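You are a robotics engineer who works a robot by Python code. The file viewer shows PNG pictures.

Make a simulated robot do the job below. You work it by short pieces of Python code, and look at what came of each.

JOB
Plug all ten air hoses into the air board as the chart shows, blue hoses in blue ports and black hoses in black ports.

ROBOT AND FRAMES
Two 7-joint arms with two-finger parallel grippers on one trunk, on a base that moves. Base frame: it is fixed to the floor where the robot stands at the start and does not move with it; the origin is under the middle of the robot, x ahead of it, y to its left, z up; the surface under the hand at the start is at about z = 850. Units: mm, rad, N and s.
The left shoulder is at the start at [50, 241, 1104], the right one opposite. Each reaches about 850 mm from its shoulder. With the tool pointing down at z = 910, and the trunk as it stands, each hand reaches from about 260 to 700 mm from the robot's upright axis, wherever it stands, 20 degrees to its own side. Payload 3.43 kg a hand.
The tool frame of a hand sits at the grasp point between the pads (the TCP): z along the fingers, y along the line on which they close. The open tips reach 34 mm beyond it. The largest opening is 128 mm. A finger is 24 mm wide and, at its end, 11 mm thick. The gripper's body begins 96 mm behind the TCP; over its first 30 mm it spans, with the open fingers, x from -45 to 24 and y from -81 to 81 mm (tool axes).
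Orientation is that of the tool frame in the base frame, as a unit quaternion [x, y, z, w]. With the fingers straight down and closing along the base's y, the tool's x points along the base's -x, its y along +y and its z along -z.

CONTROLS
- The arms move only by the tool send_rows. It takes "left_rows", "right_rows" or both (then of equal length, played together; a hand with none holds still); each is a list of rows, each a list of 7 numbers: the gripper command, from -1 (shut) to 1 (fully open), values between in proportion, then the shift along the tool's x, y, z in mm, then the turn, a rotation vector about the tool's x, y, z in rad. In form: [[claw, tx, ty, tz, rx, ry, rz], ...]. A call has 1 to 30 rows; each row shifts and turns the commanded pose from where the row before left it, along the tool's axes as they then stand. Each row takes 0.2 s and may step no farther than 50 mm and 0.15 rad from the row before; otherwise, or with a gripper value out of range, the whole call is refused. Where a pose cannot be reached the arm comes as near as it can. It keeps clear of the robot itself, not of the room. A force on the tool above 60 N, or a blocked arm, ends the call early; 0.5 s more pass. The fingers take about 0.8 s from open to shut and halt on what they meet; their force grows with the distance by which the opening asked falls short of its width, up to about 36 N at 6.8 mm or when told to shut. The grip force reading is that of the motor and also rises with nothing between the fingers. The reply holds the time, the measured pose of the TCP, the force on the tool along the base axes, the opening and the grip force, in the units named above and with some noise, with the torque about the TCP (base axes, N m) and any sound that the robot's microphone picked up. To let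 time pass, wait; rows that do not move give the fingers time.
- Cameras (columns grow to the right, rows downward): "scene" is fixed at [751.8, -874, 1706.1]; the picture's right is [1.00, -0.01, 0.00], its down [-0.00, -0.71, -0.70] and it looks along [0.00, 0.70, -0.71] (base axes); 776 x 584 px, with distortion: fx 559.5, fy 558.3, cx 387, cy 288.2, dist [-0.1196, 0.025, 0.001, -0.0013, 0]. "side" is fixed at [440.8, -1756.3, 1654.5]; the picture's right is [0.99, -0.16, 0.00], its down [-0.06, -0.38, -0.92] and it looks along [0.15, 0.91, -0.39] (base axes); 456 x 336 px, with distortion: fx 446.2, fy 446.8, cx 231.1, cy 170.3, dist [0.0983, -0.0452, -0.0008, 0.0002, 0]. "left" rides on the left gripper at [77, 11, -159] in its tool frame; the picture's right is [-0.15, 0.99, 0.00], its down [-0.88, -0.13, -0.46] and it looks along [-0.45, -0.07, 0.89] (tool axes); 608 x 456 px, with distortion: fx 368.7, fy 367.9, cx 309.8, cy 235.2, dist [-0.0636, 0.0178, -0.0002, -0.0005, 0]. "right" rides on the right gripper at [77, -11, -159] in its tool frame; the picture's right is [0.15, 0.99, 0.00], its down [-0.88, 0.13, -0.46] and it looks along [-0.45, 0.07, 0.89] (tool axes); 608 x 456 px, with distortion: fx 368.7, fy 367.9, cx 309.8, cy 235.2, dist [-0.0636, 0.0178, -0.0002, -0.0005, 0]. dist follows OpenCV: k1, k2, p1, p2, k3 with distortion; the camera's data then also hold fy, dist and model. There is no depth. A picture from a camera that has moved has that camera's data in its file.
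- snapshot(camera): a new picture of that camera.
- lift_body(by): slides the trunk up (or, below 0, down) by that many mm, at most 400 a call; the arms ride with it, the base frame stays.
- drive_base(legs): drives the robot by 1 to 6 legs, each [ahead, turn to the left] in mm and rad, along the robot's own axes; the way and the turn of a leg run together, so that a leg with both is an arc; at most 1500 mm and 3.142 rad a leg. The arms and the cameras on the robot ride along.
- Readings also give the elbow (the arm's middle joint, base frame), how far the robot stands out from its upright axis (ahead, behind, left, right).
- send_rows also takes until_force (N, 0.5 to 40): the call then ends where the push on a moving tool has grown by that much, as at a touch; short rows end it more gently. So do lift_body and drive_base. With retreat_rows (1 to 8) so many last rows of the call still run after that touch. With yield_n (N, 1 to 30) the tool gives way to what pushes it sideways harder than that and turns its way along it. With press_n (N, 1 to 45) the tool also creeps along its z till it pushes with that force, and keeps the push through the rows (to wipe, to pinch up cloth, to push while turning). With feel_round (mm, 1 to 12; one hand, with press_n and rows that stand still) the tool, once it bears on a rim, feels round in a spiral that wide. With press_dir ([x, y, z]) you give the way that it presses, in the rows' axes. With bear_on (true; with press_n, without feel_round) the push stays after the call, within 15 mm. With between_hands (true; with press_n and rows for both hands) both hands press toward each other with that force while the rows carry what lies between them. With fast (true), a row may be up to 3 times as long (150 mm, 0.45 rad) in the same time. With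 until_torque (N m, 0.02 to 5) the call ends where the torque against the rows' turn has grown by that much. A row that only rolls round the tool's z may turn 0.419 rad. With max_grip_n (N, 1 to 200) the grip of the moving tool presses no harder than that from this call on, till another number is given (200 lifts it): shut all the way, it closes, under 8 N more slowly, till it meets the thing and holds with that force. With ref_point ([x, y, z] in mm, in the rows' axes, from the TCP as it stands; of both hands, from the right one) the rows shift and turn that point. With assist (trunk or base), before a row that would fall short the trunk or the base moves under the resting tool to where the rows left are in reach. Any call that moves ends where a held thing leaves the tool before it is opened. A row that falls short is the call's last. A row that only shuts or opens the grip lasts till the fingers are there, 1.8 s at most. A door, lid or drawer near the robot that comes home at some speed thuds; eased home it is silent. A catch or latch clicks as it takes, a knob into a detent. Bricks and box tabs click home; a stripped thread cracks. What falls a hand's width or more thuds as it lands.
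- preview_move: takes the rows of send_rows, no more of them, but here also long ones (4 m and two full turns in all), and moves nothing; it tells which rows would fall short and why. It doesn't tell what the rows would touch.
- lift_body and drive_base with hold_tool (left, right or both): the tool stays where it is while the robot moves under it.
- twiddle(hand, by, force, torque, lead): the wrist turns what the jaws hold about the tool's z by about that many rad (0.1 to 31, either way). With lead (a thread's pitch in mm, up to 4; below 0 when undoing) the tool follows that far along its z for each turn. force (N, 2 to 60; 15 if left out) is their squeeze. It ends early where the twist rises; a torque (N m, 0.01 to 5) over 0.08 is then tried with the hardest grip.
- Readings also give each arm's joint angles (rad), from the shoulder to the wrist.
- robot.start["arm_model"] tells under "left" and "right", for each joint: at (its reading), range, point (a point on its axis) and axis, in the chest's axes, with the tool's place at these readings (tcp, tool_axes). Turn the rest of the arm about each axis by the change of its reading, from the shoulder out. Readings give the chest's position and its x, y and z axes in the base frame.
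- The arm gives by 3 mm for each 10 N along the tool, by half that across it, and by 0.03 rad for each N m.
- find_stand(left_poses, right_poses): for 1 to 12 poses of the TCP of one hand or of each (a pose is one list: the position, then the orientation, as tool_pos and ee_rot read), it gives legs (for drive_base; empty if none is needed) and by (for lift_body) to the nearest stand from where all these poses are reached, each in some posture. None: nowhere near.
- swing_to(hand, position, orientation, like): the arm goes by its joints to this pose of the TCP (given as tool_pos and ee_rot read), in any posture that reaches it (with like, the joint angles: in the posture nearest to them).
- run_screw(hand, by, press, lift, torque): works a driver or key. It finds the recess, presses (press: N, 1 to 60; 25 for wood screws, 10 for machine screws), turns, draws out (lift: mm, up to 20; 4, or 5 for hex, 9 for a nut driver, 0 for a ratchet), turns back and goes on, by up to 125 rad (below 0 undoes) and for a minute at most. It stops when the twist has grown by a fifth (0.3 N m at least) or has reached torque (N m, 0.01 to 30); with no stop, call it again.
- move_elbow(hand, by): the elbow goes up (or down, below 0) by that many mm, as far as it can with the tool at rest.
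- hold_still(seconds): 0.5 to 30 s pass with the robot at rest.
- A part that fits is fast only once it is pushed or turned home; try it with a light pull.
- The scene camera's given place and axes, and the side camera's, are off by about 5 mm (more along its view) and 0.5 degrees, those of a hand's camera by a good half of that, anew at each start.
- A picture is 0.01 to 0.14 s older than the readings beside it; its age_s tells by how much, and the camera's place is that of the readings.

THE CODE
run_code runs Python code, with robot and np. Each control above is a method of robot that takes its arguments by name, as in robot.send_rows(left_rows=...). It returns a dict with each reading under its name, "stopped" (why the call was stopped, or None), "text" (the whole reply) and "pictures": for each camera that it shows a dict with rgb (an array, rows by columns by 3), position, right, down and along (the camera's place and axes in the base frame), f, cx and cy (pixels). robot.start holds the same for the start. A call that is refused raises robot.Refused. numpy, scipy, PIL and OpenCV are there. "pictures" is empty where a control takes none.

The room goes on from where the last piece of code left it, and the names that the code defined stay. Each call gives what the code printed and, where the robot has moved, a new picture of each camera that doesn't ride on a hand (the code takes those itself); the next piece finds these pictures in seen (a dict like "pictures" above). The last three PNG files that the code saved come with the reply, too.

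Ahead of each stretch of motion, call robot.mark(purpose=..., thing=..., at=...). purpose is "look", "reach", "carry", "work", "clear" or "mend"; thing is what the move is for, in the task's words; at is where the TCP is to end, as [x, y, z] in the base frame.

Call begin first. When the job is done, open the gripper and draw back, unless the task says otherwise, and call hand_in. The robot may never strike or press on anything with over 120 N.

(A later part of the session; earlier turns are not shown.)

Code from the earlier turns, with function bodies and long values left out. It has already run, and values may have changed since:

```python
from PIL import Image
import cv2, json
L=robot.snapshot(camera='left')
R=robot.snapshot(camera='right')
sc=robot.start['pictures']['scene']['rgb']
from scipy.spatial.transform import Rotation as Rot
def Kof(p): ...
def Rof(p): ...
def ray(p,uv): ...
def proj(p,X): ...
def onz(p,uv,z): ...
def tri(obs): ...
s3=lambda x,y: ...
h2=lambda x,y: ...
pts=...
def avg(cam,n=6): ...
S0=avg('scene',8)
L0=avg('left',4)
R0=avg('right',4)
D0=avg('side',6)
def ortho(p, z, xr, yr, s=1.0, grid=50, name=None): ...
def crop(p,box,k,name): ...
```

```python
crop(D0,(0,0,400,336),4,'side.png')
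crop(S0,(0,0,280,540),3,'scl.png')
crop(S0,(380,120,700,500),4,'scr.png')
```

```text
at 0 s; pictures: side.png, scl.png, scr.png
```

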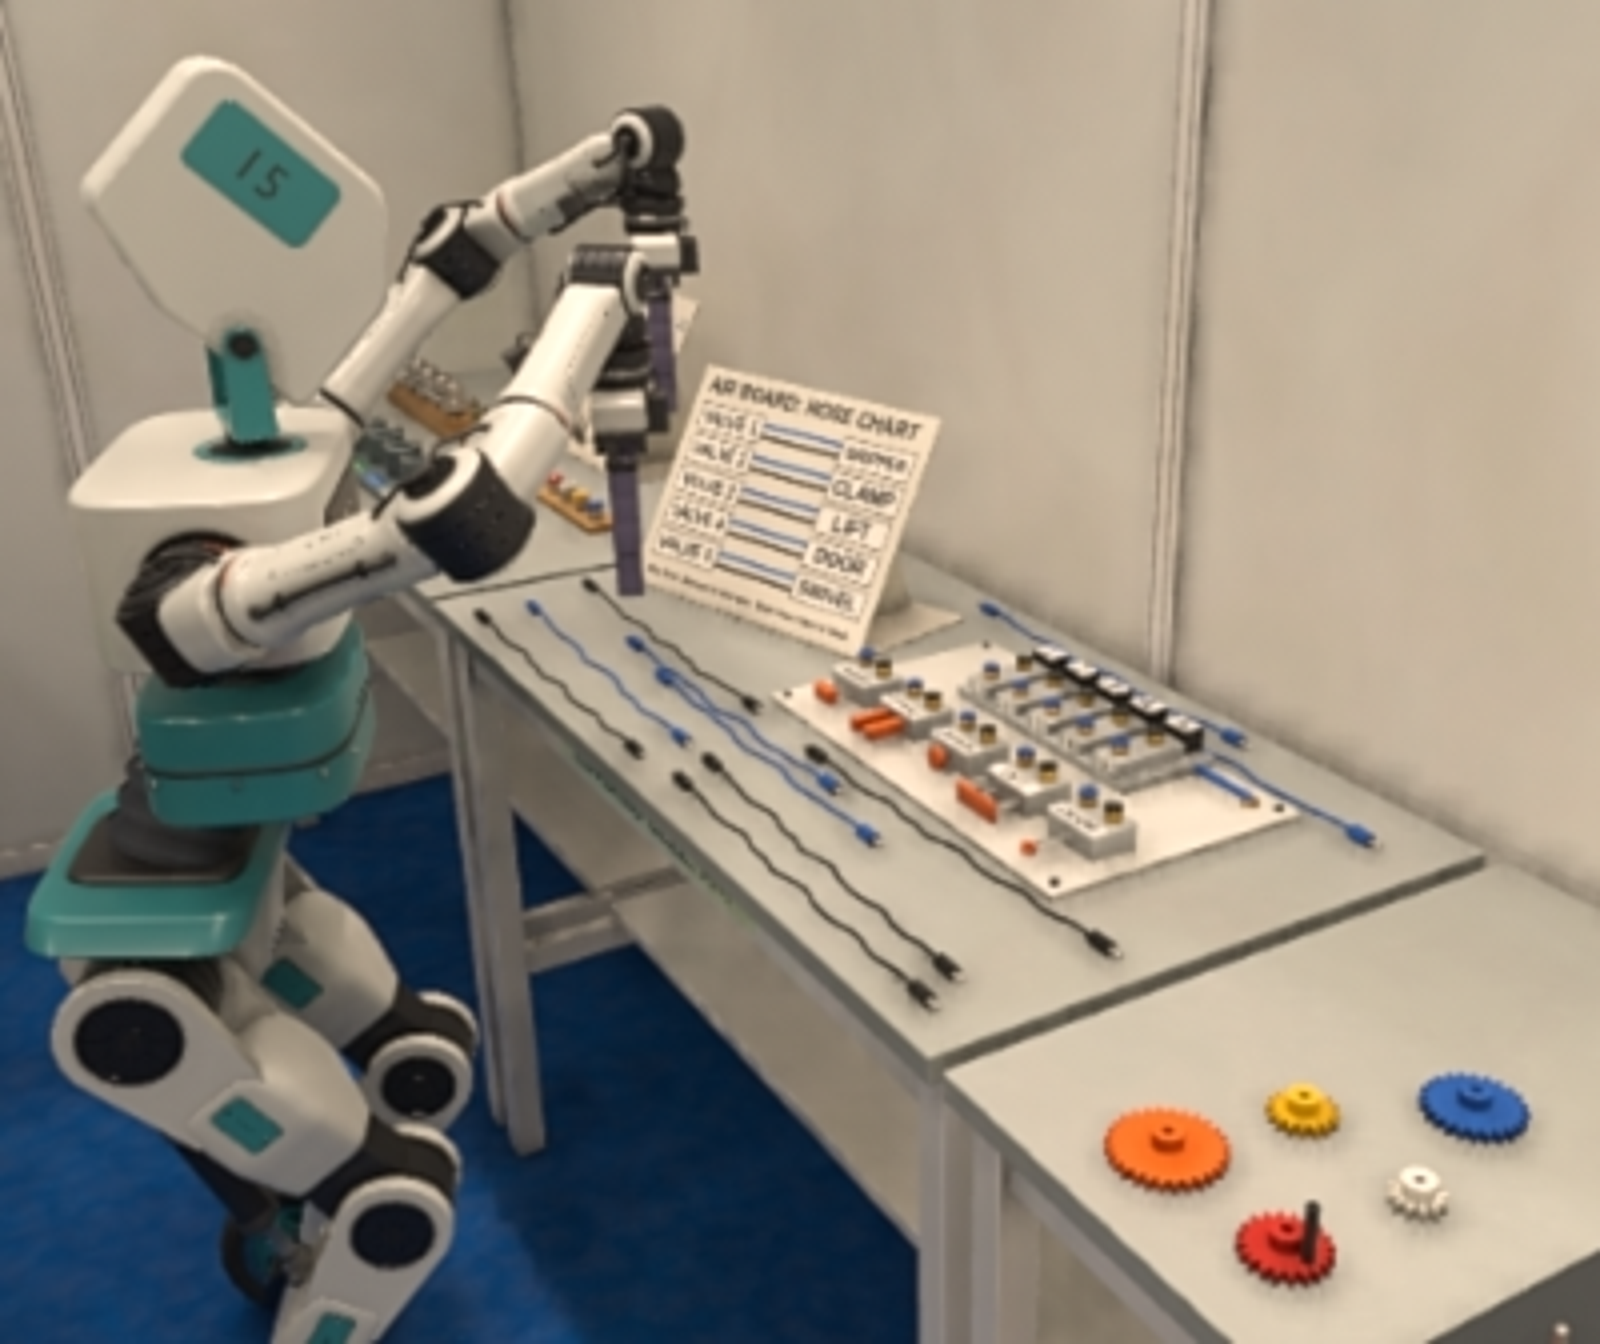

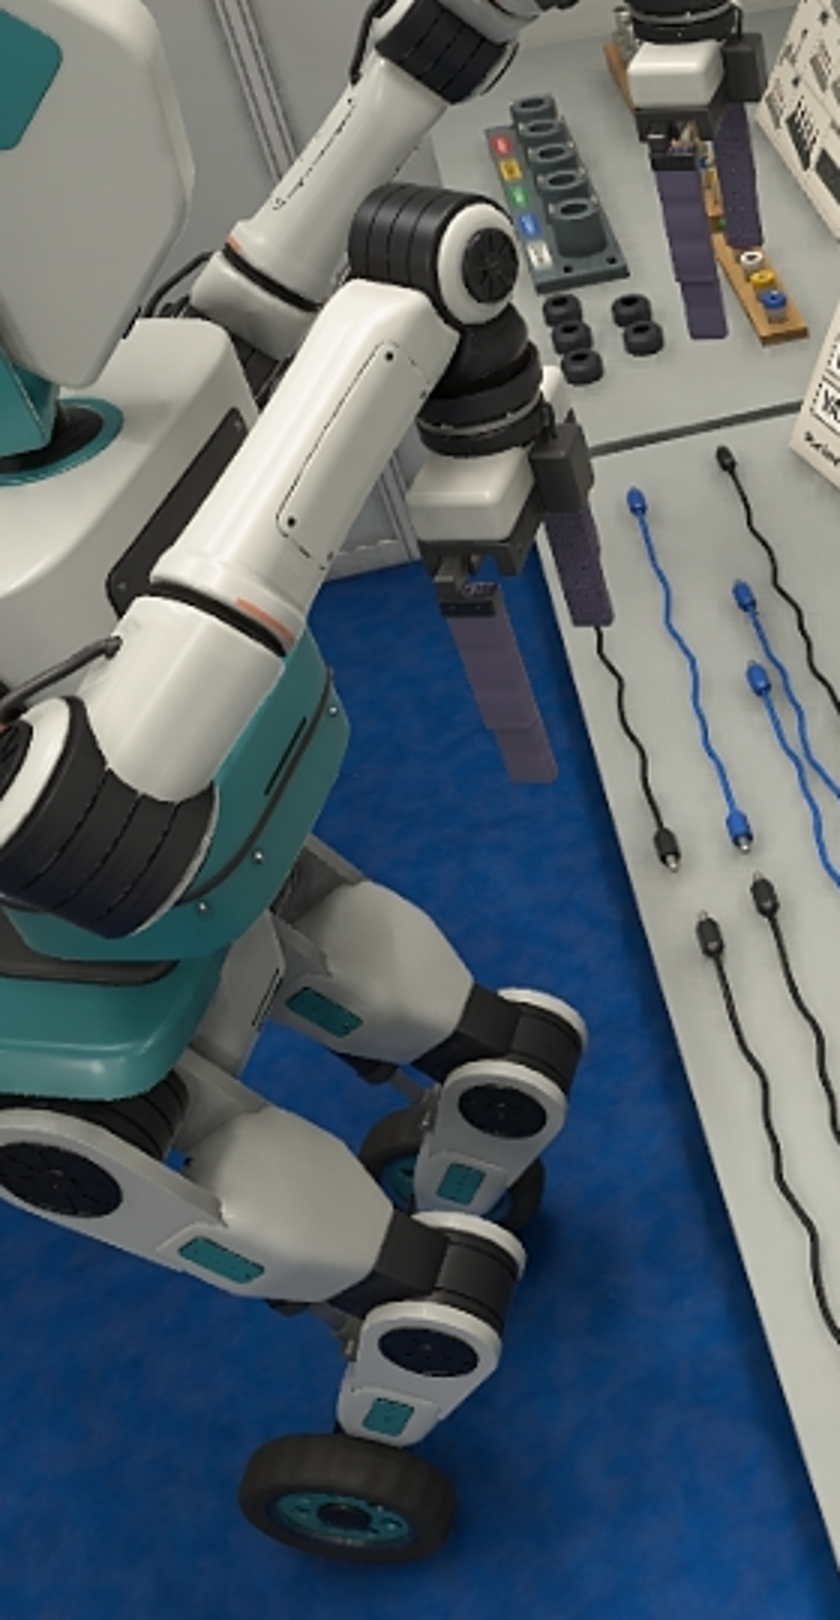

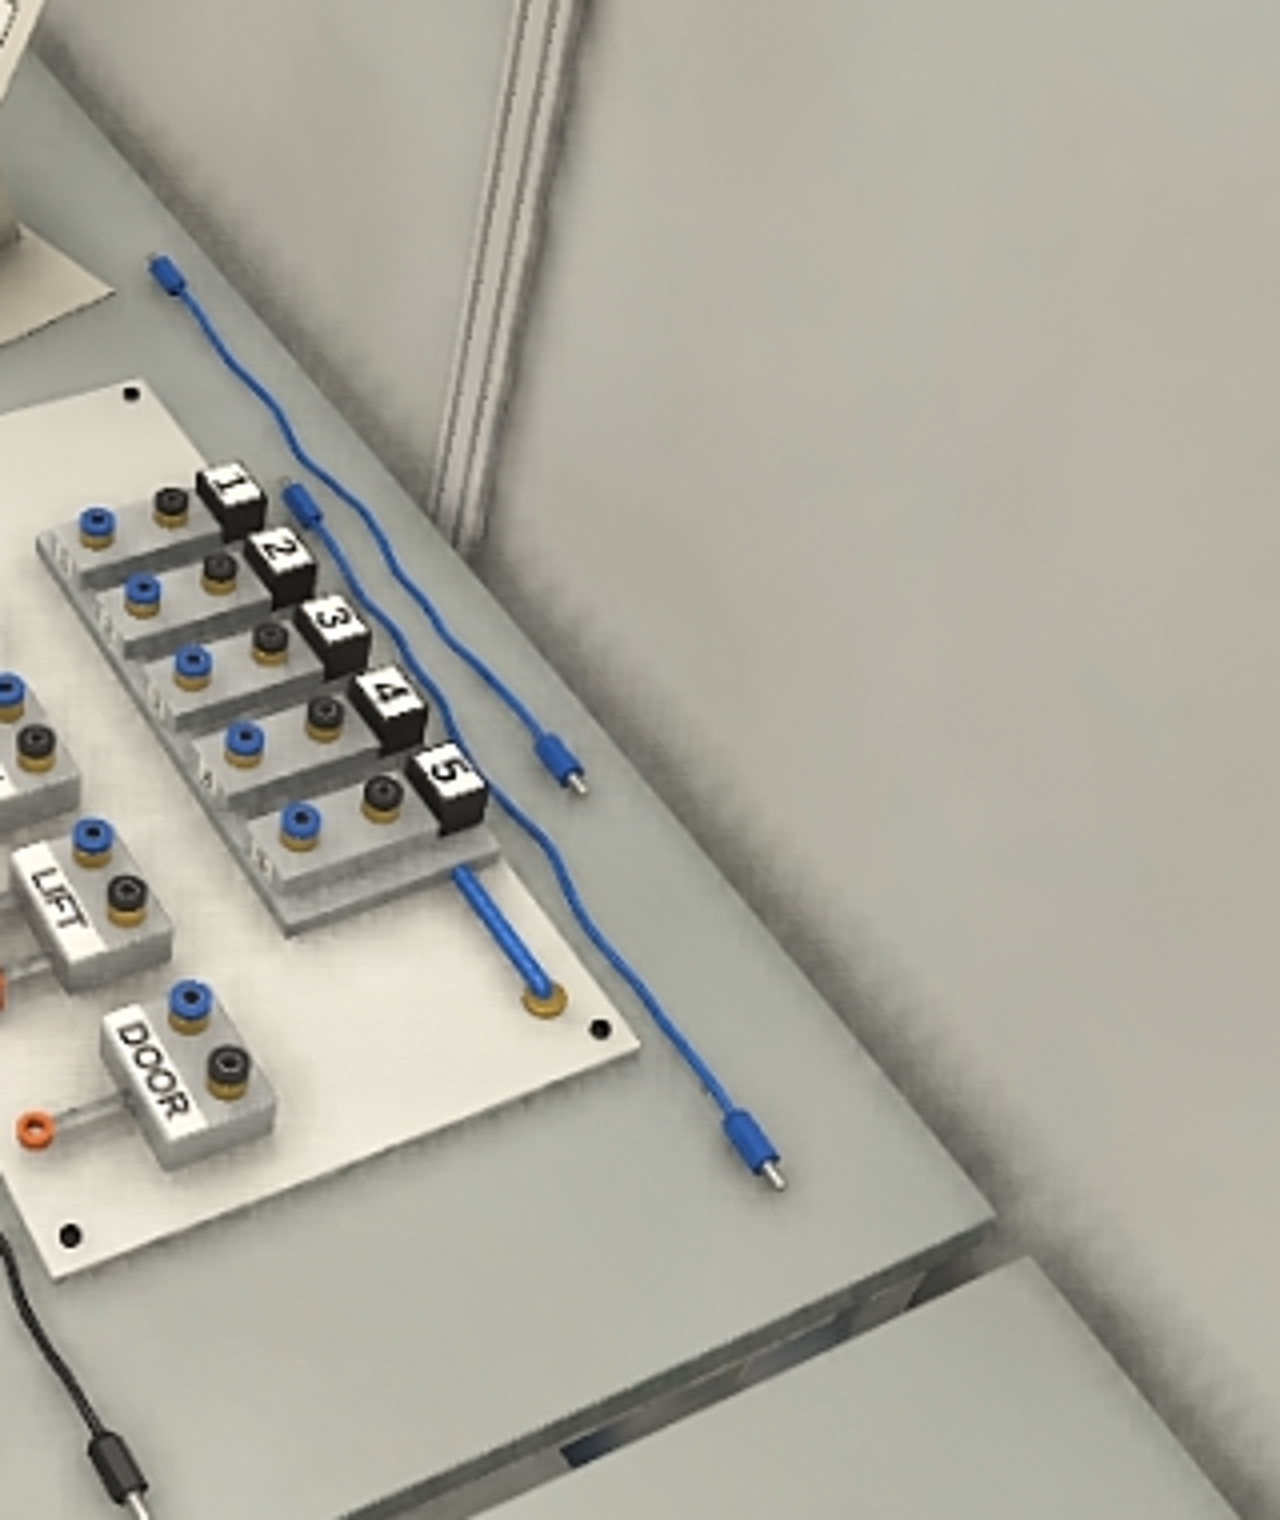

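```python
def cv_(x,y,k,x0=0,y0=0): return ((x+.5)/k-.5+x0,(y+.5)/k-.5+y0)
sr=lambda x,y:cv_(x,y,4,380,120); sl=lambda x,y:cv_(x,y,3); sd=lambda x,y:cv_(x,y,4)
a=onz(S0,s3(378,652),864); b=onz(S0,s3(653,1197),864); 
TH=np.arctan2((a-b)[1],(a-b)[0])-np.pi/2; print(np.degrees(TH))
U=np.array([np.cos(TH),np.sin(TH),0]);V=np.array([-np.sin(TH),np.cos(TH),0]);Z=np.array([0,0,1.])
RT=np.array([U,V,Z]).T
T=lambda X:np.array(X)@RT   # base->table
B=lambda X:np.array(X,float)@RT.T
print('table back right',T(tri([(S0,sr(996,1217)),(D0,sd(1483,857))])[0]),T(onz(S0,sr(996,1217),855)))
print('table front right',T(tri([(S0,(297,570)),(D0,sd(930,1060))])[0]),T(onz(S0,(297,570),855)))
print('front edge',T(onz(S0,sl(600,830),855)),T(onz(S0,sl(800,1450),855)))
# wall post: vertical line in both cams
def vline(obs):
    A=[];b=[]
    for p,uv in obs:
        o,d=ray(p,uv); n=np.array([-d[1],d[0]]);n/=np.linalg.norm(n);A.append(n);b.append(n@o[:2])
    x=np.linalg.lstsq(np.array(A),np.array(b),rcond=None)[0];return T([x[0],x[1],0])
print('post',vline([(S0,sr(455,520)),(S0,sr(545,10)),(D0,sd(1160,670)),(D0,sd(1194,10))]))
for n,a,b in [('chartTR',s3(654,222),sd(942,417)),('chartTL',s3(356,53),sd(708,366)),('chartBR',s3(506,571),sd(860,655)),('foot',s3(686,489),sd(961,617))]:
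    X,e=tri([(S0,a),(D0,b)]);print(n,T(X),e)
for n,a,b in [('kneeR',sl(428,1345),sd(392,1232)),('kneeL',sl(503,1107),sd(415,1085)),('hipR',sl(45,1165),sd(128,1038)),('screw',sl(203,907),sd(322,765)),('screw2',sl(333,711),sd(362,690)),('pelvisFR',sl(150,1085),sd(240,945))]:
    X,e=tri([(S0,a),(D0,b)]);print(n,X,e)
# draw reference lines on the side picture
im=cv2.resize(D0['rgb'],None,fx=4,fy=4,interpolation=cv2.INTER_CUBIC)
for x in (0,50,100,150,200,250,300):
    q=(proj(D0,[[x,0,z] for z in range(300,1300,50)])+.5)*4-.5
    cv2.polylines(im,[q.astype(np.int32)],False,(255,0,0),1)
for z in range(300,1300,100):
    q=(proj(D0,[[x,0,z] for x in (0,300)])+.5)*4-.5
    cv2.polylines(im,[q.astype(np.int32)],False,(255,255,0),1);cv2.putText(im,str(z),tuple(q[1].astype(int)),0,.6,(255,255,0),2)
Image.fromarray(im[200:,:900]).save('side.png')
```

```text
23.184480758082373
table back right [ 942.6 -812.8  851.4] [ 937.  -811.9  855. ]
table front right [ 332.8 -812.   852.7] [ 330.2 -810.1  855. ]
front edge [ 315.8 -135.9  855. ] [ 326.2 -660.3  855. ]
post [ 840.3 -464.2    0. ]
chartTR [ 819.5  -76.7 1129.7] [2.7, 2.7]
chartTL [ 716.4  328.4 1124.3] [3.6, 3.6]
chartBR [ 680.5 -113.6  875.3] [4.9, 4.9]
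foot [862.2 -56.  865.8] [2.6, 2.6]
kneeR [ 131.8 -188.4  413.6] [8.7, 8.7]
kneeL [130.   67.9 411.6] [6.9, 6.9]
hipR [ -80.5 -192.9  681.1] [12.3, 12.3]
screw [ 121.2 -139.4  918.8] [2.8, 2.8]
screw2 [129.2  80.  902.7] [2.5, 2.5]
pelvisFR [  26.2 -168.2  753.9] [9.1, 9.1]
at 0 s; pictures: side.png
```

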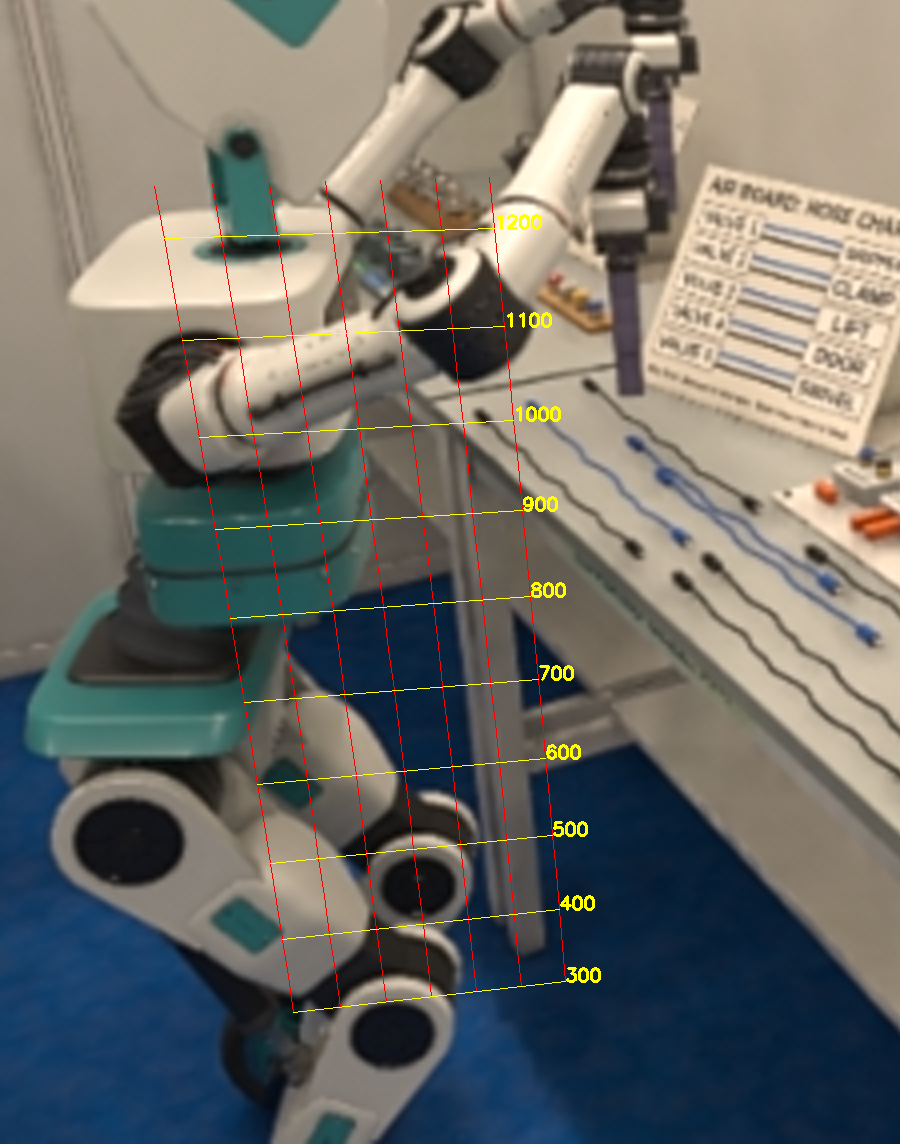

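```python
AM=robot.start['arm_model']
def rv(a,t):
    a=np.asarray(a,float);a=a/np.linalg.norm(a);K=np.array([[0,-a[2],a[1]],[a[2],0,-a[0]],[-a[1],a[0],0]]);return np.eye(3)+np.sin(t)*K+(1-np.cos(t))*K@K
def fk(h,q):
    m=AM[h];Rr=np.eye(3);t=np.zeros(3);P=[];A=[]
    for i in range(7):
        p=np.array(m['point'][i]);a=np.array(m['axis'][i]);P.append(Rr@p+t);A.append(Rr@a)
        Ri=rv(a,q[i]-m['at'][i]);t=Rr@(p-Ri@p)+t;Rr=Rr@Ri
    return Rr@np.array(m['tcp'])+t,Rr@np.array(m['tool_axes']).T,np.array(P),np.array(A)
def ik(h,p,Rm,q0,it=60):
    rg=np.array(AM[h]['range']);q=np.array(q0,float)
    for k in range(it):
        x,Rr,P,A=fk(h,q);e=np.r_[(p-x)/300,Rot.from_matrix(Rm@Rr.T).as_rotvec()]
        if np.linalg.norm(e)<2e-3:return q,True
        J=np.r_[np.cross(A,x-P).T/300,A.T]
        free=np.ones(7,bool)
        for _ in range(3):
            Jf=J*free;dq=Jf.T@np.linalg.solve(Jf@Jf.T+1e-3*np.eye(6),e)
            bad=((q<=rg[:,0]+.031)&(dq<0))|((q>=rg[:,1]-.031)&(dq>0))
            if not bad.any():break
            free&=~bad
        dq*=min(1,.4/ (np.abs(dq).max()+1e-9));q=np.clip(q+dq,rg[:,0]+.03,rg[:,1]-.03)
    return q,False
# poses, in table frame. az = direction of the pin on the table (deg from +u toward +v); hz = side on which the hand is at the port
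AL=np.radians(50)
def Rpick(az,al=None,roll=0):
    al=AL if al is None else al
    p=np.array([np.cos(np.radians(az)),np.sin(np.radians(az)),0]);z=-np.cos(al)*Z+np.sin(al)*p;x=np.sin(al)*Z+np.cos(al)*p
    return rv(p,np.radians(roll))@np.array([x,np.cross(z,x),z]).T
def Rins(hz,al=None):
    al=AL if al is None else al
    h=np.array([np.cos(np.radians(hz)),np.sin(np.radians(hz)),0]);z=-np.cos(al)*h-np.sin(al)*Z;x=np.sin(al)*h-np.cos(al)*Z
    return np.array([x,np.cross(z,x),z]).T
for h in ('left','right'):
    for q in ([0]*7,[0,0,0,1.57,0,0,0],[0,1.57,0,0,0,0,0],[1.57,0,0,0,0,0,0]):
        x,Rr,P,A=fk(h,q);print(h,q,x,P[3],P[5],Rr[:,0],Rr[:,2])
```

```text
left [0, 0, 0, 0, 0, 0, 0] [  50.   241.2 -846. ] [  70.   241.2 -310. ] [  50.   241.2 -610. ] [-1. -0. -0.] [ 0.  0. -1.]
left [0, 0, 0, 1.57, 0, 0, 0] [ 605.9  241.2 -330.4] [  70.   241.2 -310. ] [ 369.9  241.1 -330.2] [-0.  0. -1.] [ 1.  0. -0.]
left [0, 1.57, 0, 0, 0, 0, 0] [  50.  1087.2   -0.7] [ 70.  551.2  -0.2] [ 50.  851.2  -0.5] [-1.  0. -0.] [ 0.  1. -0.]
left [1.57, 0, 0, 0, 0, 0, 0] [896.  241.2  -0.7] [360.  241.2  19.7] [660.  241.2  -0.5] [-0. -0. -1.] [ 1.  0. -0.]
right [0, 0, 0, 0, 0, 0, 0] [  49.9 -241.1 -846. ] [  69.9 -241.2 -310. ] [  49.9 -241.1 -610. ] [-1. -0.  0.] [-0.  0. -1.]
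right [0, 0, 0, 1.57, 0, 0, 0] [ 605.9 -241.2 -330.5] [  69.9 -241.2 -310. ] [ 369.9 -241.1 -330.3] [-0. -0. -1.] [ 1. -0. -0.]
right [0, 1.57, 0, 0, 0, 0, 0] [   50.  -1087.1    -0.7] [  70.  -551.1   -0.2] [  49.9 -851.1   -0.5] [-1. -0.  0.] [ 0. -1. -0.]
right [1.57, 0, 0, 0, 0, 0, 0] [ 896.  -241.1   -0.8] [ 360.  -241.2   19.7] [ 660.  -241.1   -0.6] [-0. -0. -1.] [ 1.  0. -0.]
at 0 s; pictures: none, as the robot has not moved
```

```python
ZA={}
for h in ('left','right'):
    x,Rr,P,A=fk(h,[0]*7);ZA[h]=np.round(A);print(h,ZA[h].tolist())
R00=np.diag([-1.,1,-1])
SH={'left':np.array([50,241.2,0]),'right':np.array([50,-241.2,0])}
def wrap(a,lo,hi):
    for k in (0,-1,1):
        if lo<=a+2*np.pi*k<=hi:return a+2*np.pi*k
    return (a+np.pi)%(2*np.pi)-np.pi
def sweep(h,p,Rm,psis=None):
    """p,Rm in chest frame. psi=0 elbow down, + outward"""
    A=ZA[h];rg=np.array(AM[h]['range']);W=p-236*Rm[:,2]-SH[h];d=np.linalg.norm(W)
    l1=np.hypot(310,20);l2=np.hypot(300,20)
    c=(d*d-l1*l1-l2*l2)/(2*l1*l2)
    if c>1:return []
    q4=np.arccos(max(c,-1))+np.arctan2(20,310)+np.arctan2(20,300)
    e0=np.array([20,0,-310.]);w0=e0+rv(A[3],q4)@np.array([-20,0,-300.])
    def fr(w,e):
        w=w/np.linalg.norm(w);n=e-w*(w@e);n/=np.linalg.norm(n);return np.array([w,n,np.cross(w,n)]).T
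    F0=fr(w0,e0);out=[];sg=1 if h=='left' else -1
    for ps in (np.radians(np.arange(-60,211,10)) if psis is None else psis):
        dn=fr(W,-Z)[:,1];e=rv(W,sg*ps)@dn
        R3=fr(W,e)@F0.T
        ea=Rot.from_matrix(R3).as_euler('YXZ')
        R7=(R3@rv(A[3],q4)).T@Rm@R00.T
        eb=Rot.from_matrix(R7).as_euler('ZYZ')
        for a in (ea,np.array([ea[0]+np.pi,np.pi-ea[1],ea[2]+np.pi])):
            for b in (eb,np.array([eb[0]+np.pi,-eb[1],eb[2]+np.pi])):
                q=np.array([a[0]*A[0,1],a[1]*A[1,0],a[2]*A[2,2],q4,b[0]*A[4,2],b[1]*A[5,1],b[2]*A[6,2]])
                q=np.array([wrap(q[i],*rg[i]) for i in range(7)])
                m=np.minimum(q-rg[:,0],rg[:,1]-q).min()
                if m>0: out.append((int(round(np.degrees(ps))),m,q,SH[h]+R3@e0))
    return out
def chk(h,g,Rm,st,lab=''):
    # g: grip point in table frame, st=(u,v,heading rel. table,chest z)
    Rb=rv(Z,st[2]);p=Rb.T@(np.array(g)-28*Rm[:,2]-np.array([st[0],st[1],st[3]]));o=sweep(h,p,Rb.T@Rm)
    d=np.linalg.norm(p-236*(Rb.T@Rm)[:,2]-SH[h])
    s=''
    for sg in (1,-1):
        oo=[a for a in o if a[2][5]*sg>0]
        if oo:
            b=max(oo,key=lambda a:a[1]);s+=' | %s psi %d..%d best %d m %.2f q %s'%('+' if sg>0 else '-',min(a[0] for a in oo),max(a[0] for a in oo),b[0],b[1],np.round(b[2],1))
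    print(lab,h,'d %.0f'%d,s)
st=(150,-400,0,1104)
for lab,h,g,az in [('K1r','left',(361,-180),-90),('K5r','left',(511,-147),-90),('B2r','left',(468,-479),-90),('K2l','right',(370,-280),90),('K4l','right',(514,-298),90),
   ('freeL','left',(450,50),90),('freeL','left',(450,50),120),('freeL','left',(500,-50),135),('freeL','left',(420,-200),160),('freeL','right',(500,-50),110),('freeL','right',(420,-200),140)]:
    chk(h,[g[0],g[1],863],Rpick(az),st,lab+str(g)+str(az))
for g in [(787,-286),(787,-526),(647,-175),(647,-625)]:
    for hz in (135,180,225,255):
        for h in ('left','right'):
            chk(h,[g[0],g[1],920],Rins(hz),st,str(g)+str(hz))
```

```text
left [[0.0, -1.0, 0.0], [1.0, 0.0, -0.0], [0.0, -0.0, 1.0], [0.0, -1.0, -0.0], [-0.0, -0.0, 1.0], [0.0, -1.0, -0.0], [-0.0, -0.0, 1.0]]
right [[0.0, -1.0, 0.0], [-1.0, 0.0, 0.0], [-0.0, 0.0, -1.0], [-0.0, -1.0, -0.0], [-0.0, 0.0, -1.0], [0.0, -1.0, -0.0], [-0.0, 0.0, -1.0]]
K1r(361, -180)-90 left d 253  | + psi 40..210 best 50 m 0.09 q [-0.5  0.7  0.7  2.4 -1.2  1.8 -1.1] | - psi 40..210 best 50 m 0.09 q [-0.5  0.7  0.7  2.4  1.9 -1.8  2.1]
K5r(511, -147)-90 left d 384  | + psi 30..200 best 80 m 0.60 q [ 0.   1.3 -0.1  1.9 -1.   1.3 -1.3] | - psi 30..210 best 80 m 0.60 q [ 0.   1.3 -0.1  1.9  2.2 -1.3  1.8]
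B2r(468, -479)-90 left d 301  | + psi 0..130 best 20 m 0.27 q [ 0.4  0.2 -0.6  2.2 -2.1  1.6 -0.4] | - psi 0..140 best 20 m 0.27 q [ 0.4  0.2 -0.6  2.2  1.  -1.6  2.7]
K2l(370, -280)90 right d 243  | + psi -20..170 best -10 m 0.06 q [-0.  -0.2 -0.7  2.5 -2.6  1.9 -0.6] | - psi -20..170 best -10 m 0.06 q [-0.  -0.2 -0.7  2.5  0.5 -1.9  2.6]
K4l(514, -298)90 right d 351  | + psi -10..150 best 30 m 0.47 q [ 0.6  0.2 -0.7  2.  -2.   1.5 -0.4] | - psi -10..150 best 20 m 0.36 q [ 0.5  0.1 -0.6  2.   1.  -1.6  2.6]
freeL(450, 50)90 left d 260  | + psi -20..130 best -20 m 0.09 q [ 0.2 -0.3  0.2  2.4  1.9  1.8  0.6] | - psi -20..140 best 120 m 0.12 q [-1.   2.2  0.6  2.4  1.3 -1.8 -0.2]
freeL(450, 50)120 left d 360  | + psi -30..-30 best -30 m 0.02 q [ 0.5 -0.4  0.4  2.   1.5  1.9  0.9] | - psi -30..140 best 130 m 0.19 q [-1.   2.4  0.5  2.   1.7 -1.7 -0.1]
freeL(500, -50)135 left d 450  | - psi 120..130 best 130 m 0.16 q [ 2.   0.5 -2.4  1.6  2.  -1.8  0. ]
freeL(420, -200)160 left d 431  | + psi 100..140 best 120 m 0.27 q [ 1.9  0.4 -2.2  1.7 -0.8  1.7 -2.5] | - psi 100..140 best 120 m 0.27 q [ 1.9  0.4 -2.2  1.7  2.4 -1.7  0.7]
freeL(500, -50)110 right d 550  | + psi 40..120 best 80 m 0.09 q [ 1.4 -0.3 -1.5  1.  -1.2  0.9 -0.8] | - psi 40..120 best 80 m 0.09 q [ 1.4 -0.3 -1.5  1.   1.9 -0.9  2.3]
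freeL(420, -200)140 right d 492  | + psi 10..160 best 80 m 0.40 q [ 1.3  0.  -1.5  1.4 -1.   1.2 -1.2] | - psi 10..160 best 80 m 0.40 q [ 1.3  0.  -1.5  1.4  2.1 -1.2  1.9]
(787, -286)135 left d 467  | + psi -10..130 best 10 m 0.25 q [ 0.9  0.1 -0.1  1.5 -2.5  1.8  2.7] | - psi -30..130 best 80 m 0.98 q [ 1.5  0.7 -1.3  1.5  1.5 -1.   0. ]
(787, -286)135 right d 667 
(787, -286)180 left d 437  | + psi 40..150 best 100 m 0.77 q [ 1.8  0.5 -1.7  1.7 -2.1  1.2 -1.8] | - psi -10..150 best 100 m 0.79 q [ 1.8  0.5 -1.7  1.7  1.  -1.2  1.3]
(787, -286)180 right d 548  | + psi 50..150 best 90 m 0.21 q [ 1.6 -0.2 -1.5  1.  -2.2  1.4 -1.8] | - psi 30..150 best 90 m 0.21 q [ 1.6 -0.2 -1.5  1.   0.9 -1.4  1.3]
(787, -286)225 left d 529  | + psi 10..150 best 120 m 0.44 q [ 1.9  0.  -2.   1.2 -1.8  1.5 -1.2] | - psi 10..150 best 120 m 0.44 q [ 1.9  0.  -2.   1.2  1.4 -1.5  1.9]
(787, -286)225 right d 523  | + psi 10..140 best 110 m 0.26 q [ 1.8  0.1 -1.9  1.2 -1.5  0.7 -2.7] | - psi 0..150 best 90 m 0.53 q [ 1.6  0.1 -1.6  1.2  1.4 -0.9  0.4]
(787, -286)255 left d 616 
(787, -286)255 right d 576  | + psi -10..150 best 90 m 0.46 q [ 1.6  0.1 -1.6  0.8 -1.1  1.   2.5] | - psi -10..130 best 90 m 0.46 q [ 1.6  0.1 -1.6  0.8  2.  -1.  -0.7]
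(787, -526)135 left d 529  | + psi 10..140 best 110 m 0.26 q [ 1.8  0.1 -1.9  1.2 -1.5  0.7 -2.7] | - psi 10..150 best 90 m 0.50 q [ 1.6  0.1 -1.6  1.2  1.3 -0.9  0.4]
(787, -526)135 right d 523  | + psi 0..150 best 120 m 0.47 q [ 1.9  0.1 -2.   1.2 -1.8  1.5 -1.2] | - psi 0..150 best 120 m 0.47 q [ 1.9  0.1 -2.   1.2  1.4 -1.5  1.9]
(787, -526)180 left d 556  | + psi 50..140 best 90 m 0.17 q [ 1.6 -0.2 -1.5  1.  -2.2  1.4 -1.9] | - psi 40..140 best 90 m 0.17 q [ 1.6 -0.2 -1.5  1.   0.9 -1.4  1.3]
(787, -526)180 right d 433  | + psi 40..140 best 100 m 0.77 q [ 1.8  0.6 -1.8  1.7 -2.1  1.2 -1.9] | - psi -10..140 best 100 m 0.80 q [ 1.8  0.6 -1.8  1.7  1.  -1.2  1.3]
(787, -526)225 left d 675 
(787, -526)225 right d 467  | + psi -10..130 best 10 m 0.25 q [ 0.9  0.1 -0.1  1.5 -2.5  1.8  2.7] | - psi -30..130 best 80 m 0.98 q [ 1.4  0.7 -1.3  1.5  1.5 -1.  -0. ]
(787, -526)255 left d 760 
(787, -526)255 right d 546  | + psi -60..140 best 90 m 0.83 q [ 1.6  0.6 -1.6  1.1 -1.   1.2  2.2] | - psi -60..120 best 80 m 0.77 q [ 1.5  0.6 -1.4  1.1  2.  -1.2 -0.9]
(647, -175)135 left d 344  | + psi 20..150 best 130 m 0.30 q [-0.5  2.3  0.2  2.1 -0.8  0.3  2.7] | - psi 20..150 best 50 m 0.43 q [ 0.6  0.9 -0.2  2.1  1.3 -1.5 -0.1]
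(647, -175)135 right d 671 
(647, -175)180 left d 278  | + psi 40..140 best 60 m 0.19 q [ 0.9  0.9 -0.7  2.3 -2.4  1.8 -2.1] | - psi 40..140 best 60 m 0.19 q [ 0.9  0.9 -0.7  2.3  0.8 -1.8  1. ]
(647, -175)180 right d 543 
(647, -175)225 left d 355  | + psi 90..150 best 120 m 0.43 q [ 2.1  0.5 -2.1  2.  -1.8  1.6 -0.9] | - psi 90..150 best 120 m 0.43 q [ 2.1  0.5 -2.1  2.   1.3 -1.6  2.3]
(647, -175)225 right d 477  | + psi 30..160 best 90 m 0.32 q [ 1.6 -0.1 -1.5  1.5 -2.1  1.1 -2.2] | - psi 30..160 best 90 m 0.32 q [ 1.6 -0.1 -1.5  1.5  1.1 -1.1  0.9]
(647, -175)255 left d 442  | + psi 110..150 best 130 m 0.35 q [ 2.1  0.2 -2.2  1.7 -1.5  1.7 -0.6] | - psi 110..150 best 130 m 0.35 q [ 2.1  0.2 -2.2  1.7  1.7 -1.7  2.5]
(647, -175)255 right d 504  | + psi 20..160 best 140 m 0.25 q [ 2.1 -0.2 -2.2  1.3 -0.5  0.4  2.7] | - psi 20..140 best 90 m 0.41 q [ 1.6  0.  -1.5  1.3  1.6 -0.9  0. ]
(647, -625)135 left d 477  | + psi 30..160 best 90 m 0.32 q [ 1.6 -0.1 -1.5  1.5 -2.1  1.1 -2.2] | - psi 30..160 best 90 m 0.32 q [ 1.6 -0.1 -1.5  1.5  1.1 -1.1  0.9]
(647, -625)135 right d 355  | + psi 90..150 best 120 m 0.43 q [ 2.1  0.5 -2.1  2.  -1.8  1.6 -0.9] | - psi 90..150 best 120 m 0.43 q [ 2.1  0.5 -2.1  2.   1.3 -1.6  2.3]
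(647, -625)180 left d 543 
(647, -625)180 right d 278  | + psi 40..140 best 60 m 0.19 q [ 0.9  0.9 -0.7  2.3 -2.4  1.8 -2.1] | - psi 40..140 best 60 m 0.19 q [ 0.9  0.9 -0.7  2.3  0.8 -1.8  1. ]
(647, -625)225 left d 671 
(647, -625)225 right d 344  | + psi 20..150 best 130 m 0.30 q [-0.5  2.3  0.2  2.1 -0.8  0.3  2.7] | - psi 20..150 best 50 m 0.43 q [ 0.6  0.9 -0.2  2.1  1.3 -1.5 -0.1]
(647, -625)255 left d 748 
(647, -625)255 right d 430  | + psi 30..210 best 90 m 0.76 q [ 1.6  1.2 -1.6  1.7 -1.   1.1  2.2] | - psi 30..210 best 80 m 0.77 q [ 1.3  1.2 -1.2  1.7  2.  -1.2 -0.8]
at 0 s; pictures: none, as the robot has not moved
```

```python
print(L.keys())
CAM0={}
for h,sg in (('left',1),('right',-1)):
    p=robot.start['pictures'][h];Rt=Rot.from_quat(robot.start[h+'_ee_rot']).as_matrix();t=np.array(robot.start[h+'_tool_pos'])
    print(h,(p['position']-t)@Rt,np.round(Rt.T@Rof(p),4).tolist(),robot.start[h+'_ee_rot'],robot.start[h+'_tool_pos'])
    ph=np.radians(8.4)*sg; 
    r=np.array([-np.sin(ph),np.cos(ph),0]);a=np.array([-0.4555*np.cos(ph),-0.4555*np.sin(ph),0.8902]);d=np.cross(a,r)
    CAM0[h]=(np.array([77.,11*sg,-159]),np.array([r,d,a]).T);print(np.round(CAM0[h][1],4).tolist())
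def toolcam(h,p):
    q=dict(p);t,Rc=CAM0[h];q['position']=t;q['right'],q['down'],q['along']=Rc.T;return q
tiles=[]
for h,p in (('left',L0),('right',R0)):
    q=toolcam(h,p);row=[]
    for sy in (-1,1):
        c=proj(q,[[12,64*sy,34],[-12,64*sy,34],[12,75*sy,34]]);print(h,sy,c)
        x0,y0=(c[:2].mean(0)-40).astype(int)
        im=cv2.resize(p['rgb'][y0:y0+80,x0:x0+80],None,fx=8,fy=8,interpolation=cv2.INTER_CUBIC)
        im=(255*(im/255.)**0.6).astype(np.uint8)
        for u in c: cv2.circle(im,tuple(((u-[x0,y0]+.5)*8-.5).astype(int)),4,(255,0,0),-1)
        print(x0,y0);row.append(im)
    tiles.append(np.hstack(row))
Image.fromarray(np.vstack(tiles)).save('f.png')
```

```text
dict_keys(['stopped', 'text', 'taken', 'pictures'])
left [  77.3   11.  -157.1] [[-0.1461, -0.8804, -0.4512], [0.9893, -0.1295, -0.0676], [0.001, -0.4562, 0.8899]] [0.0, 1.0, 0.0, 0.0] [465.8, 203.5, 1211.2]
[[-0.1461, -0.8807, -0.4506], [0.9893, -0.13, -0.0665], [0.0, -0.4555, 0.8902]]
right [  78.8  -11.4 -157.1] [[0.1455, -0.8808, -0.4506], [0.9894, 0.1295, 0.0664], [-0.0002, -0.4554, 0.8903]] [0.0, 1.0, 0.0, 0.0] [419.3, -136.9, 1128.7]
[[0.1461, -0.8807, -0.4506], [0.9893, 0.13, 0.0665], [0.0, -0.4555, 0.8902]]
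left -1 [[194.8 198.1]
 [206.3 235.6]
 [176.2 200.8]]
160 176
left 1 [[424.4 165.8]
 [424.8 206.4]
 [444.6 163.1]]
384 146
right -1 [[195.1 165.8]
 [194.7 206.4]
 [174.8 163.1]]
154 146
right 1 [[424.7 198.1]
 [413.3 235.6]
 [443.3 200.8]]
378 176
at 0 s; pictures: f.png
```

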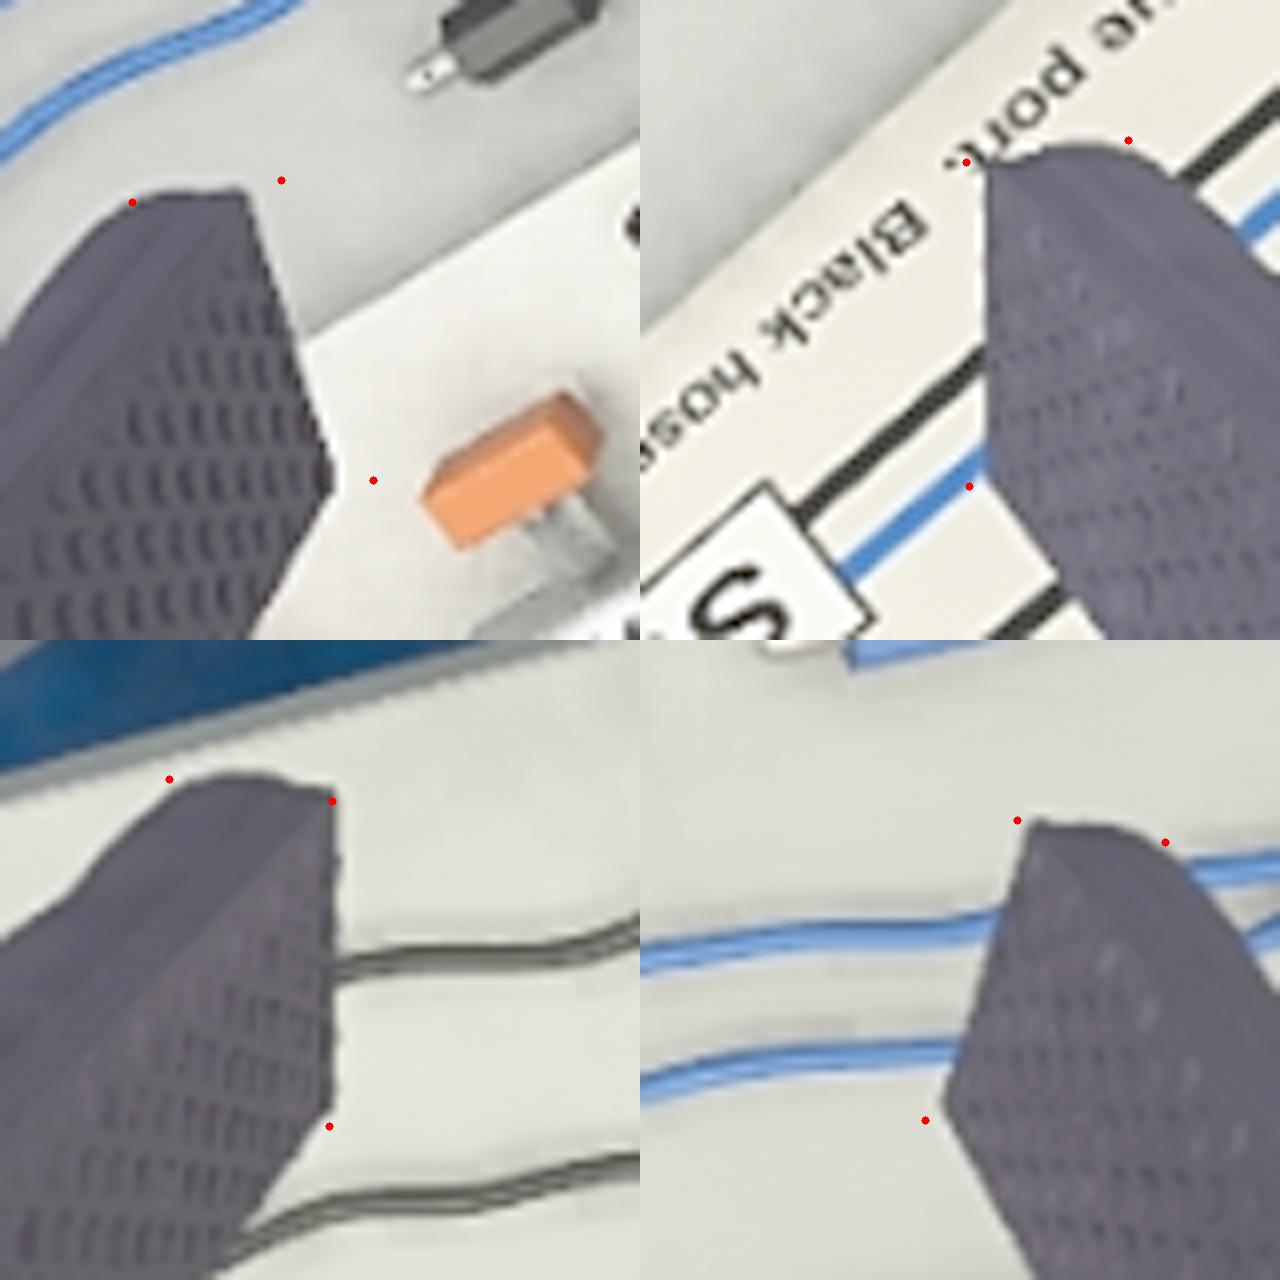

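```python
def ony(p,uv,y):
    o,d=ray(p,uv);return o+d*(y-o[1])/d[1]
print('waist bottom',ony(D0,sd(300,823),-140),ony(D0,sd(170,823),-150),ony(S0,sl(215,958),-140))
print('pelvis',ony(D0,sd(240,950),-170),ony(D0,sd(250,900),-170),ony(D0,sd(28,945),-170))
def onu(p,uv,u):
    o,d=ray(p,uv);return T(o+d*(u-o@U)/(d@U))
print('apron bottom',onu(D0,sd(915,1165),345),onu(D0,sd(700,930),345),'leg',onu(D0,sd(935,1200),350))
for st in [(175,-420,np.radians(-28),1144),(160,-430,np.radians(-30),1144)]:
    print(st)
    for lab,h,g,az,ro in [('B5r','left',(903,-500),278,8),('B4r','left',(859,-730),275,5),('B5l','left',(899,-44),82,-8),('B4l','left',(874,-275),85,0),('K4r','left',(536,-756),270,0),('K3r','left',(406,-715),270,0),('K4l','right',(514,-298),90,0),('K3l','right',(414,-257),90,0)]:
        chk(h,[g[0],g[1],863],Rpick(az,None,ro),st,lab)
    for g in [(741,-286),(741,-406),(741,-526),(647,-484),(647,-587)]:
        for hz in (150,200):
            chk('left',[g[0],g[1],920],Rins(hz),st,str(g)+str(hz))
print(Rpick(278,None,8)[:,2]*264)
```

```text
waist bottom [  95.9 -140.   857.5] [ -15.4 -150.   872.4] [ 107.4 -140.   870.8]
pelvis [  31.7 -170.   742. ] [  47.8 -170.   795.1] [-149.6 -170.   767.1]
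apron bottom [ 345.  -777.   725.7] [ 345.  -378.8  744.6] leg [ 350.  -799.4  704.1]
(175, -420, np.float64(-0.4886921905584123), 1144)
B5r left d 536  | + psi -30..130 best 70 m 1.10 q [ 1.   0.8 -1.   1.1 -1.4  0.9 -1. ] | - psi -60..110 best 80 m 0.90 q [ 1.1  0.9 -1.2  1.1  2.  -0.8  2.1]
B4r left d 589  | + psi -20..140 best 70 m 0.64 q [ 1.3  0.3 -1.2  0.7 -1.4  0.8 -0.9] | - psi -60..120 best 70 m 0.64 q [ 1.3  0.3 -1.2  0.7  1.8 -0.8  2.2]
B5l left d 527  | + psi -60..210 best -20 m 0.53 q [0.8 0.1 0.6 1.2 2.  1.5 1.2] | - psi -60..210 best -20 m 0.53 q [ 0.8  0.1  0.6  1.2 -1.1 -1.5 -1.9]
B4l left d 589  | + psi -60..140 best 130 m 0.27 q [ 1.6  0.3 -2.3  0.7 -1.6  1.7  2.3] | - psi -60..140 best 130 m 0.27 q [ 1.6  0.3 -2.3  0.7  1.5 -1.7 -0.9]
K4r left d 398  | + psi -10..150 best 80 m 0.55 q [ 1.2  0.4 -1.6  1.9 -2.3  0.7  0.6] | - psi -10..150 best 100 m 0.66 q [ 1.5  0.4 -1.9  1.9  0.8 -0.5 -2.3]
K3r left d 312  | + psi 20..110 best 70 m 0.16 q [ 1.1  0.3 -1.6  2.2 -2.7  1.1  0.9] | - psi -20..160 best 50 m 0.31 q [ 0.8  0.3 -1.3  2.2  0.4 -1.2 -2.6]
K4l right d 451  | + psi 0..140 best 70 m 0.37 q [ 1.1 -0.  -1.5  1.6 -1.5  0.9 -0.6] | - psi 0..140 best 70 m 0.37 q [ 1.1 -0.  -1.5  1.6  1.6 -0.9  2.6]
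K3l right d 382  | + psi -10..130 best 60 m 0.35 q [ 1.  -0.  -1.5  1.9 -2.   0.9 -0.2] | - psi -10..130 best 30 m 0.28 q [ 0.6 -0.1 -1.3  1.9  1.  -1.3  2.7]
(741, -286)150 left d 264  | + psi 30..210 best 50 m 0.13 q [-0.2  0.9  0.4  2.4 -2.2  1.5 -2.8] | - psi 10..210 best 30 m 0.13 q [ 0.   0.6  0.5  2.4  0.8 -1.8  0.1]
(741, -286)200 left d 275  | + psi -10..140 best 90 m 0.17 q [ 1.5  1.2 -1.6  2.3 -2.3  1.8 -1.2] | - psi -20..140 best 90 m 0.17 q [ 1.5  1.2 -1.6  2.3  0.8 -1.8  1.9]
(741, -406)150 left d 278  | + psi 20..140 best 40 m 0.18 q [ 0.4  0.7 -0.2  2.3 -2.5  1.8 -2.6] | - psi -20..140 best 40 m 0.18 q [ 0.4  0.7 -0.2  2.3  0.6 -1.8  0.5]
(741, -406)200 left d 342  | + psi -10..140 best 110 m 0.35 q [ 1.9  0.7 -2.   2.1 -2.   1.7 -0.9] | - psi -10..140 best 110 m 0.35 q [ 1.9  0.7 -2.   2.1  1.1 -1.7  2.2]
(741, -526)150 left d 337  | + psi -20..130 best 70 m 0.41 q [ 1.1  0.8 -1.1  2.1 -2.4  1.5 -2. ] | - psi -20..130 best 70 m 0.41 q [ 1.1  0.8 -1.1  2.1  0.7 -1.5  1.1]
(741, -526)200 left d 433  | + psi 90..150 best 120 m 0.45 q [ 1.9  0.3 -2.1  1.7 -1.8  1.6 -0.9] | - psi 90..150 best 120 m 0.45 q [ 1.9  0.3 -2.1  1.7  1.3 -1.6  2.2]
(647, -484)150 left d 239  | + psi -20..140 best 50 m 0.04 q [ 0.7  0.6 -0.7  2.5 -2.7  1.9 -2.1] | - psi -20..140 best 50 m 0.04 q [ 0.7  0.6 -0.7  2.5  0.5 -1.9  1. ]
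(647, -484)200 left d 349  | + psi 100..170 best 130 m 0.40 q [ 2.1  0.2 -2.2  2.1 -1.7  1.5 -0.6] | - psi 100..170 best 130 m 0.40 q [ 2.1  0.2 -2.2  2.1  1.5 -1.5  2.6]
(647, -587)150 left d 320  | + psi 0..160 best 90 m 0.34 q [ 1.5  0.5 -1.6  2.2 -2.3  1.6 -1.5] | - psi -10..160 best 90 m 0.34 q [ 1.5  0.5 -1.6  2.2  0.8 -1.6  1.6]
(647, -587)200 left d 443  | + psi 100..170 best 130 m 0.34 q [ 2.  -0.1 -2.1  1.7 -1.6  1.5 -0.7] | - psi 100..170 best 130 m 0.34 q [ 2.  -0.1 -2.1  1.7  1.5 -1.5  2.4]
(160, -430, np.float64(-0.5235987755982988), 1144)
B5r left d 543  | + psi -30..130 best 70 m 1.05 q [ 1.   0.9 -0.9  1.1 -1.3  0.9 -1.1] | - psi -60..110 best 70 m 0.96 q [ 1.   0.9 -0.9  1.1  1.8 -0.9  2. ]
B4r left d 588  | + psi -20..140 best 50 m 0.65 q [ 1.2  0.3 -0.8  0.7 -1.7  0.9 -0.9] | - psi -60..120 best 50 m 0.65 q [ 1.2  0.3 -0.8  0.7  1.5 -0.9  2.2]
B5l left d 536  | + psi -60..210 best -20 m 0.56 q [0.8 0.2 0.7 1.1 2.  1.5 1.2] | - psi -60..210 best -20 m 0.56 q [ 0.8  0.2  0.7  1.1 -1.1 -1.5 -1.9]
B4l left d 591  | + psi -60..140 best -40 m 0.30 q [ 1.1 -0.1  0.7  0.7  1.6  1.7  1.6] | - psi -60..140 best -40 m 0.30 q [ 1.1 -0.1  0.7  0.7 -1.6 -1.7 -1.6]
K4r left d 390  | + psi -10..120 best 80 m 0.57 q [ 1.2  0.5 -1.5  1.9 -2.3  0.7  0.5] | - psi -10..140 best 100 m 0.62 q [ 1.5  0.5 -1.9  1.9  0.8 -0.5 -2.3]
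K3r left d 300  | + psi 10..110 best 70 m 0.17 q [ 1.1  0.4 -1.6  2.2 -2.7  1.1  0.9] | - psi -20..160 best 50 m 0.27 q [ 0.7  0.4 -1.3  2.2  0.4 -1.2 -2.6]
K4l right d 475  | + psi 10..140 best 70 m 0.28 q [ 1.2 -0.1 -1.5  1.5 -1.5  0.9 -0.7] | - psi 10..140 best 70 m 0.28 q [ 1.2 -0.1 -1.5  1.5  1.7 -0.9  2.5]
K3l right d 405  | + psi 0..130 best 60 m 0.28 q [ 1.  -0.1 -1.5  1.8 -1.9  0.9 -0.3] | - psi 0..130 best 40 m 0.25 q [ 0.7 -0.1 -1.4  1.8  1.1 -1.2  2.7]
(741, -286)150 left d 275  | + psi 10..210 best 60 m 0.17 q [-0.4  1.   0.6  2.3 -2.1  1.4 -2.8] | - psi 10..210 best 30 m 0.17 q [-0.   0.6  0.6  2.3  0.8 -1.8  0.1]
(741, -286)200 left d 276  | + psi -10..140 best 90 m 0.18 q [ 1.4  1.3 -1.5  2.3 -2.3  1.8 -1.3] | - psi -30..140 best 90 m 0.18 q [ 1.4  1.3 -1.5  2.3  0.8 -1.8  1.9]
(741, -406)150 left d 281  | + psi 20..150 best 40 m 0.20 q [ 0.3  0.7 -0.   2.3 -2.5  1.7 -2.6] | - psi -30..150 best 40 m 0.20 q [ 0.3  0.7 -0.   2.3  0.6 -1.7  0.5]
(741, -406)200 left d 338  | + psi -20..130 best 110 m 0.37 q [ 1.9  0.8 -2.1  2.1 -2.   1.6 -0.9] | - psi -20..130 best 110 m 0.37 q [ 1.9  0.8 -2.1  2.1  1.1 -1.6  2.2]
(741, -526)150 left d 334  | + psi -20..130 best 70 m 0.40 q [ 1.1  0.9 -1.   2.1 -2.4  1.5 -2.1] | - psi -20..130 best 70 m 0.40 q [ 1.1  0.9 -1.   2.1  0.7 -1.5  1.1]
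(741, -526)200 left d 425  | + psi -10..150 best 120 m 0.46 q [ 1.9  0.3 -2.1  1.7 -1.9  1.5 -0.9] | - psi -10..150 best 120 m 0.46 q [ 1.9  0.3 -2.1  1.7  1.3 -1.5  2.2]
(647, -484)150 left d 234  | + psi -20..130 best 40 m 0.03 q [ 0.5  0.6 -0.5  2.5 -2.7  2.  -2.3] | - psi -20..130 best 40 m 0.03 q [ 0.5  0.6 -0.5  2.5  0.4 -2.   0.8]
(647, -484)200 left d 339  | + psi 100..160 best 120 m 0.36 q [ 2.   0.4 -2.1  2.1 -1.8  1.7 -0.6] | - psi 100..160 best 120 m 0.36 q [ 2.   0.4 -2.1  2.1  1.4 -1.7  2.5]
(647, -587)150 left d 312  | + psi 0..150 best 80 m 0.31 q [ 1.3  0.6 -1.4  2.2 -2.4  1.7 -1.7] | - psi -10..150 best 80 m 0.31 q [ 1.3  0.6 -1.4  2.2  0.7 -1.7  1.5]
(647, -587)200 left d 432  | + psi 100..170 best 130 m 0.43 q [ 2.   0.  -2.1  1.7 -1.6  1.5 -0.7] | - psi 100..170 best 130 m 0.43 q [ 2.   0.  -2.1  1.7  1.5 -1.5  2.4]
[  51.5 -197.  -168. ]
at 0 s; pictures: none, as the robot has not moved
```

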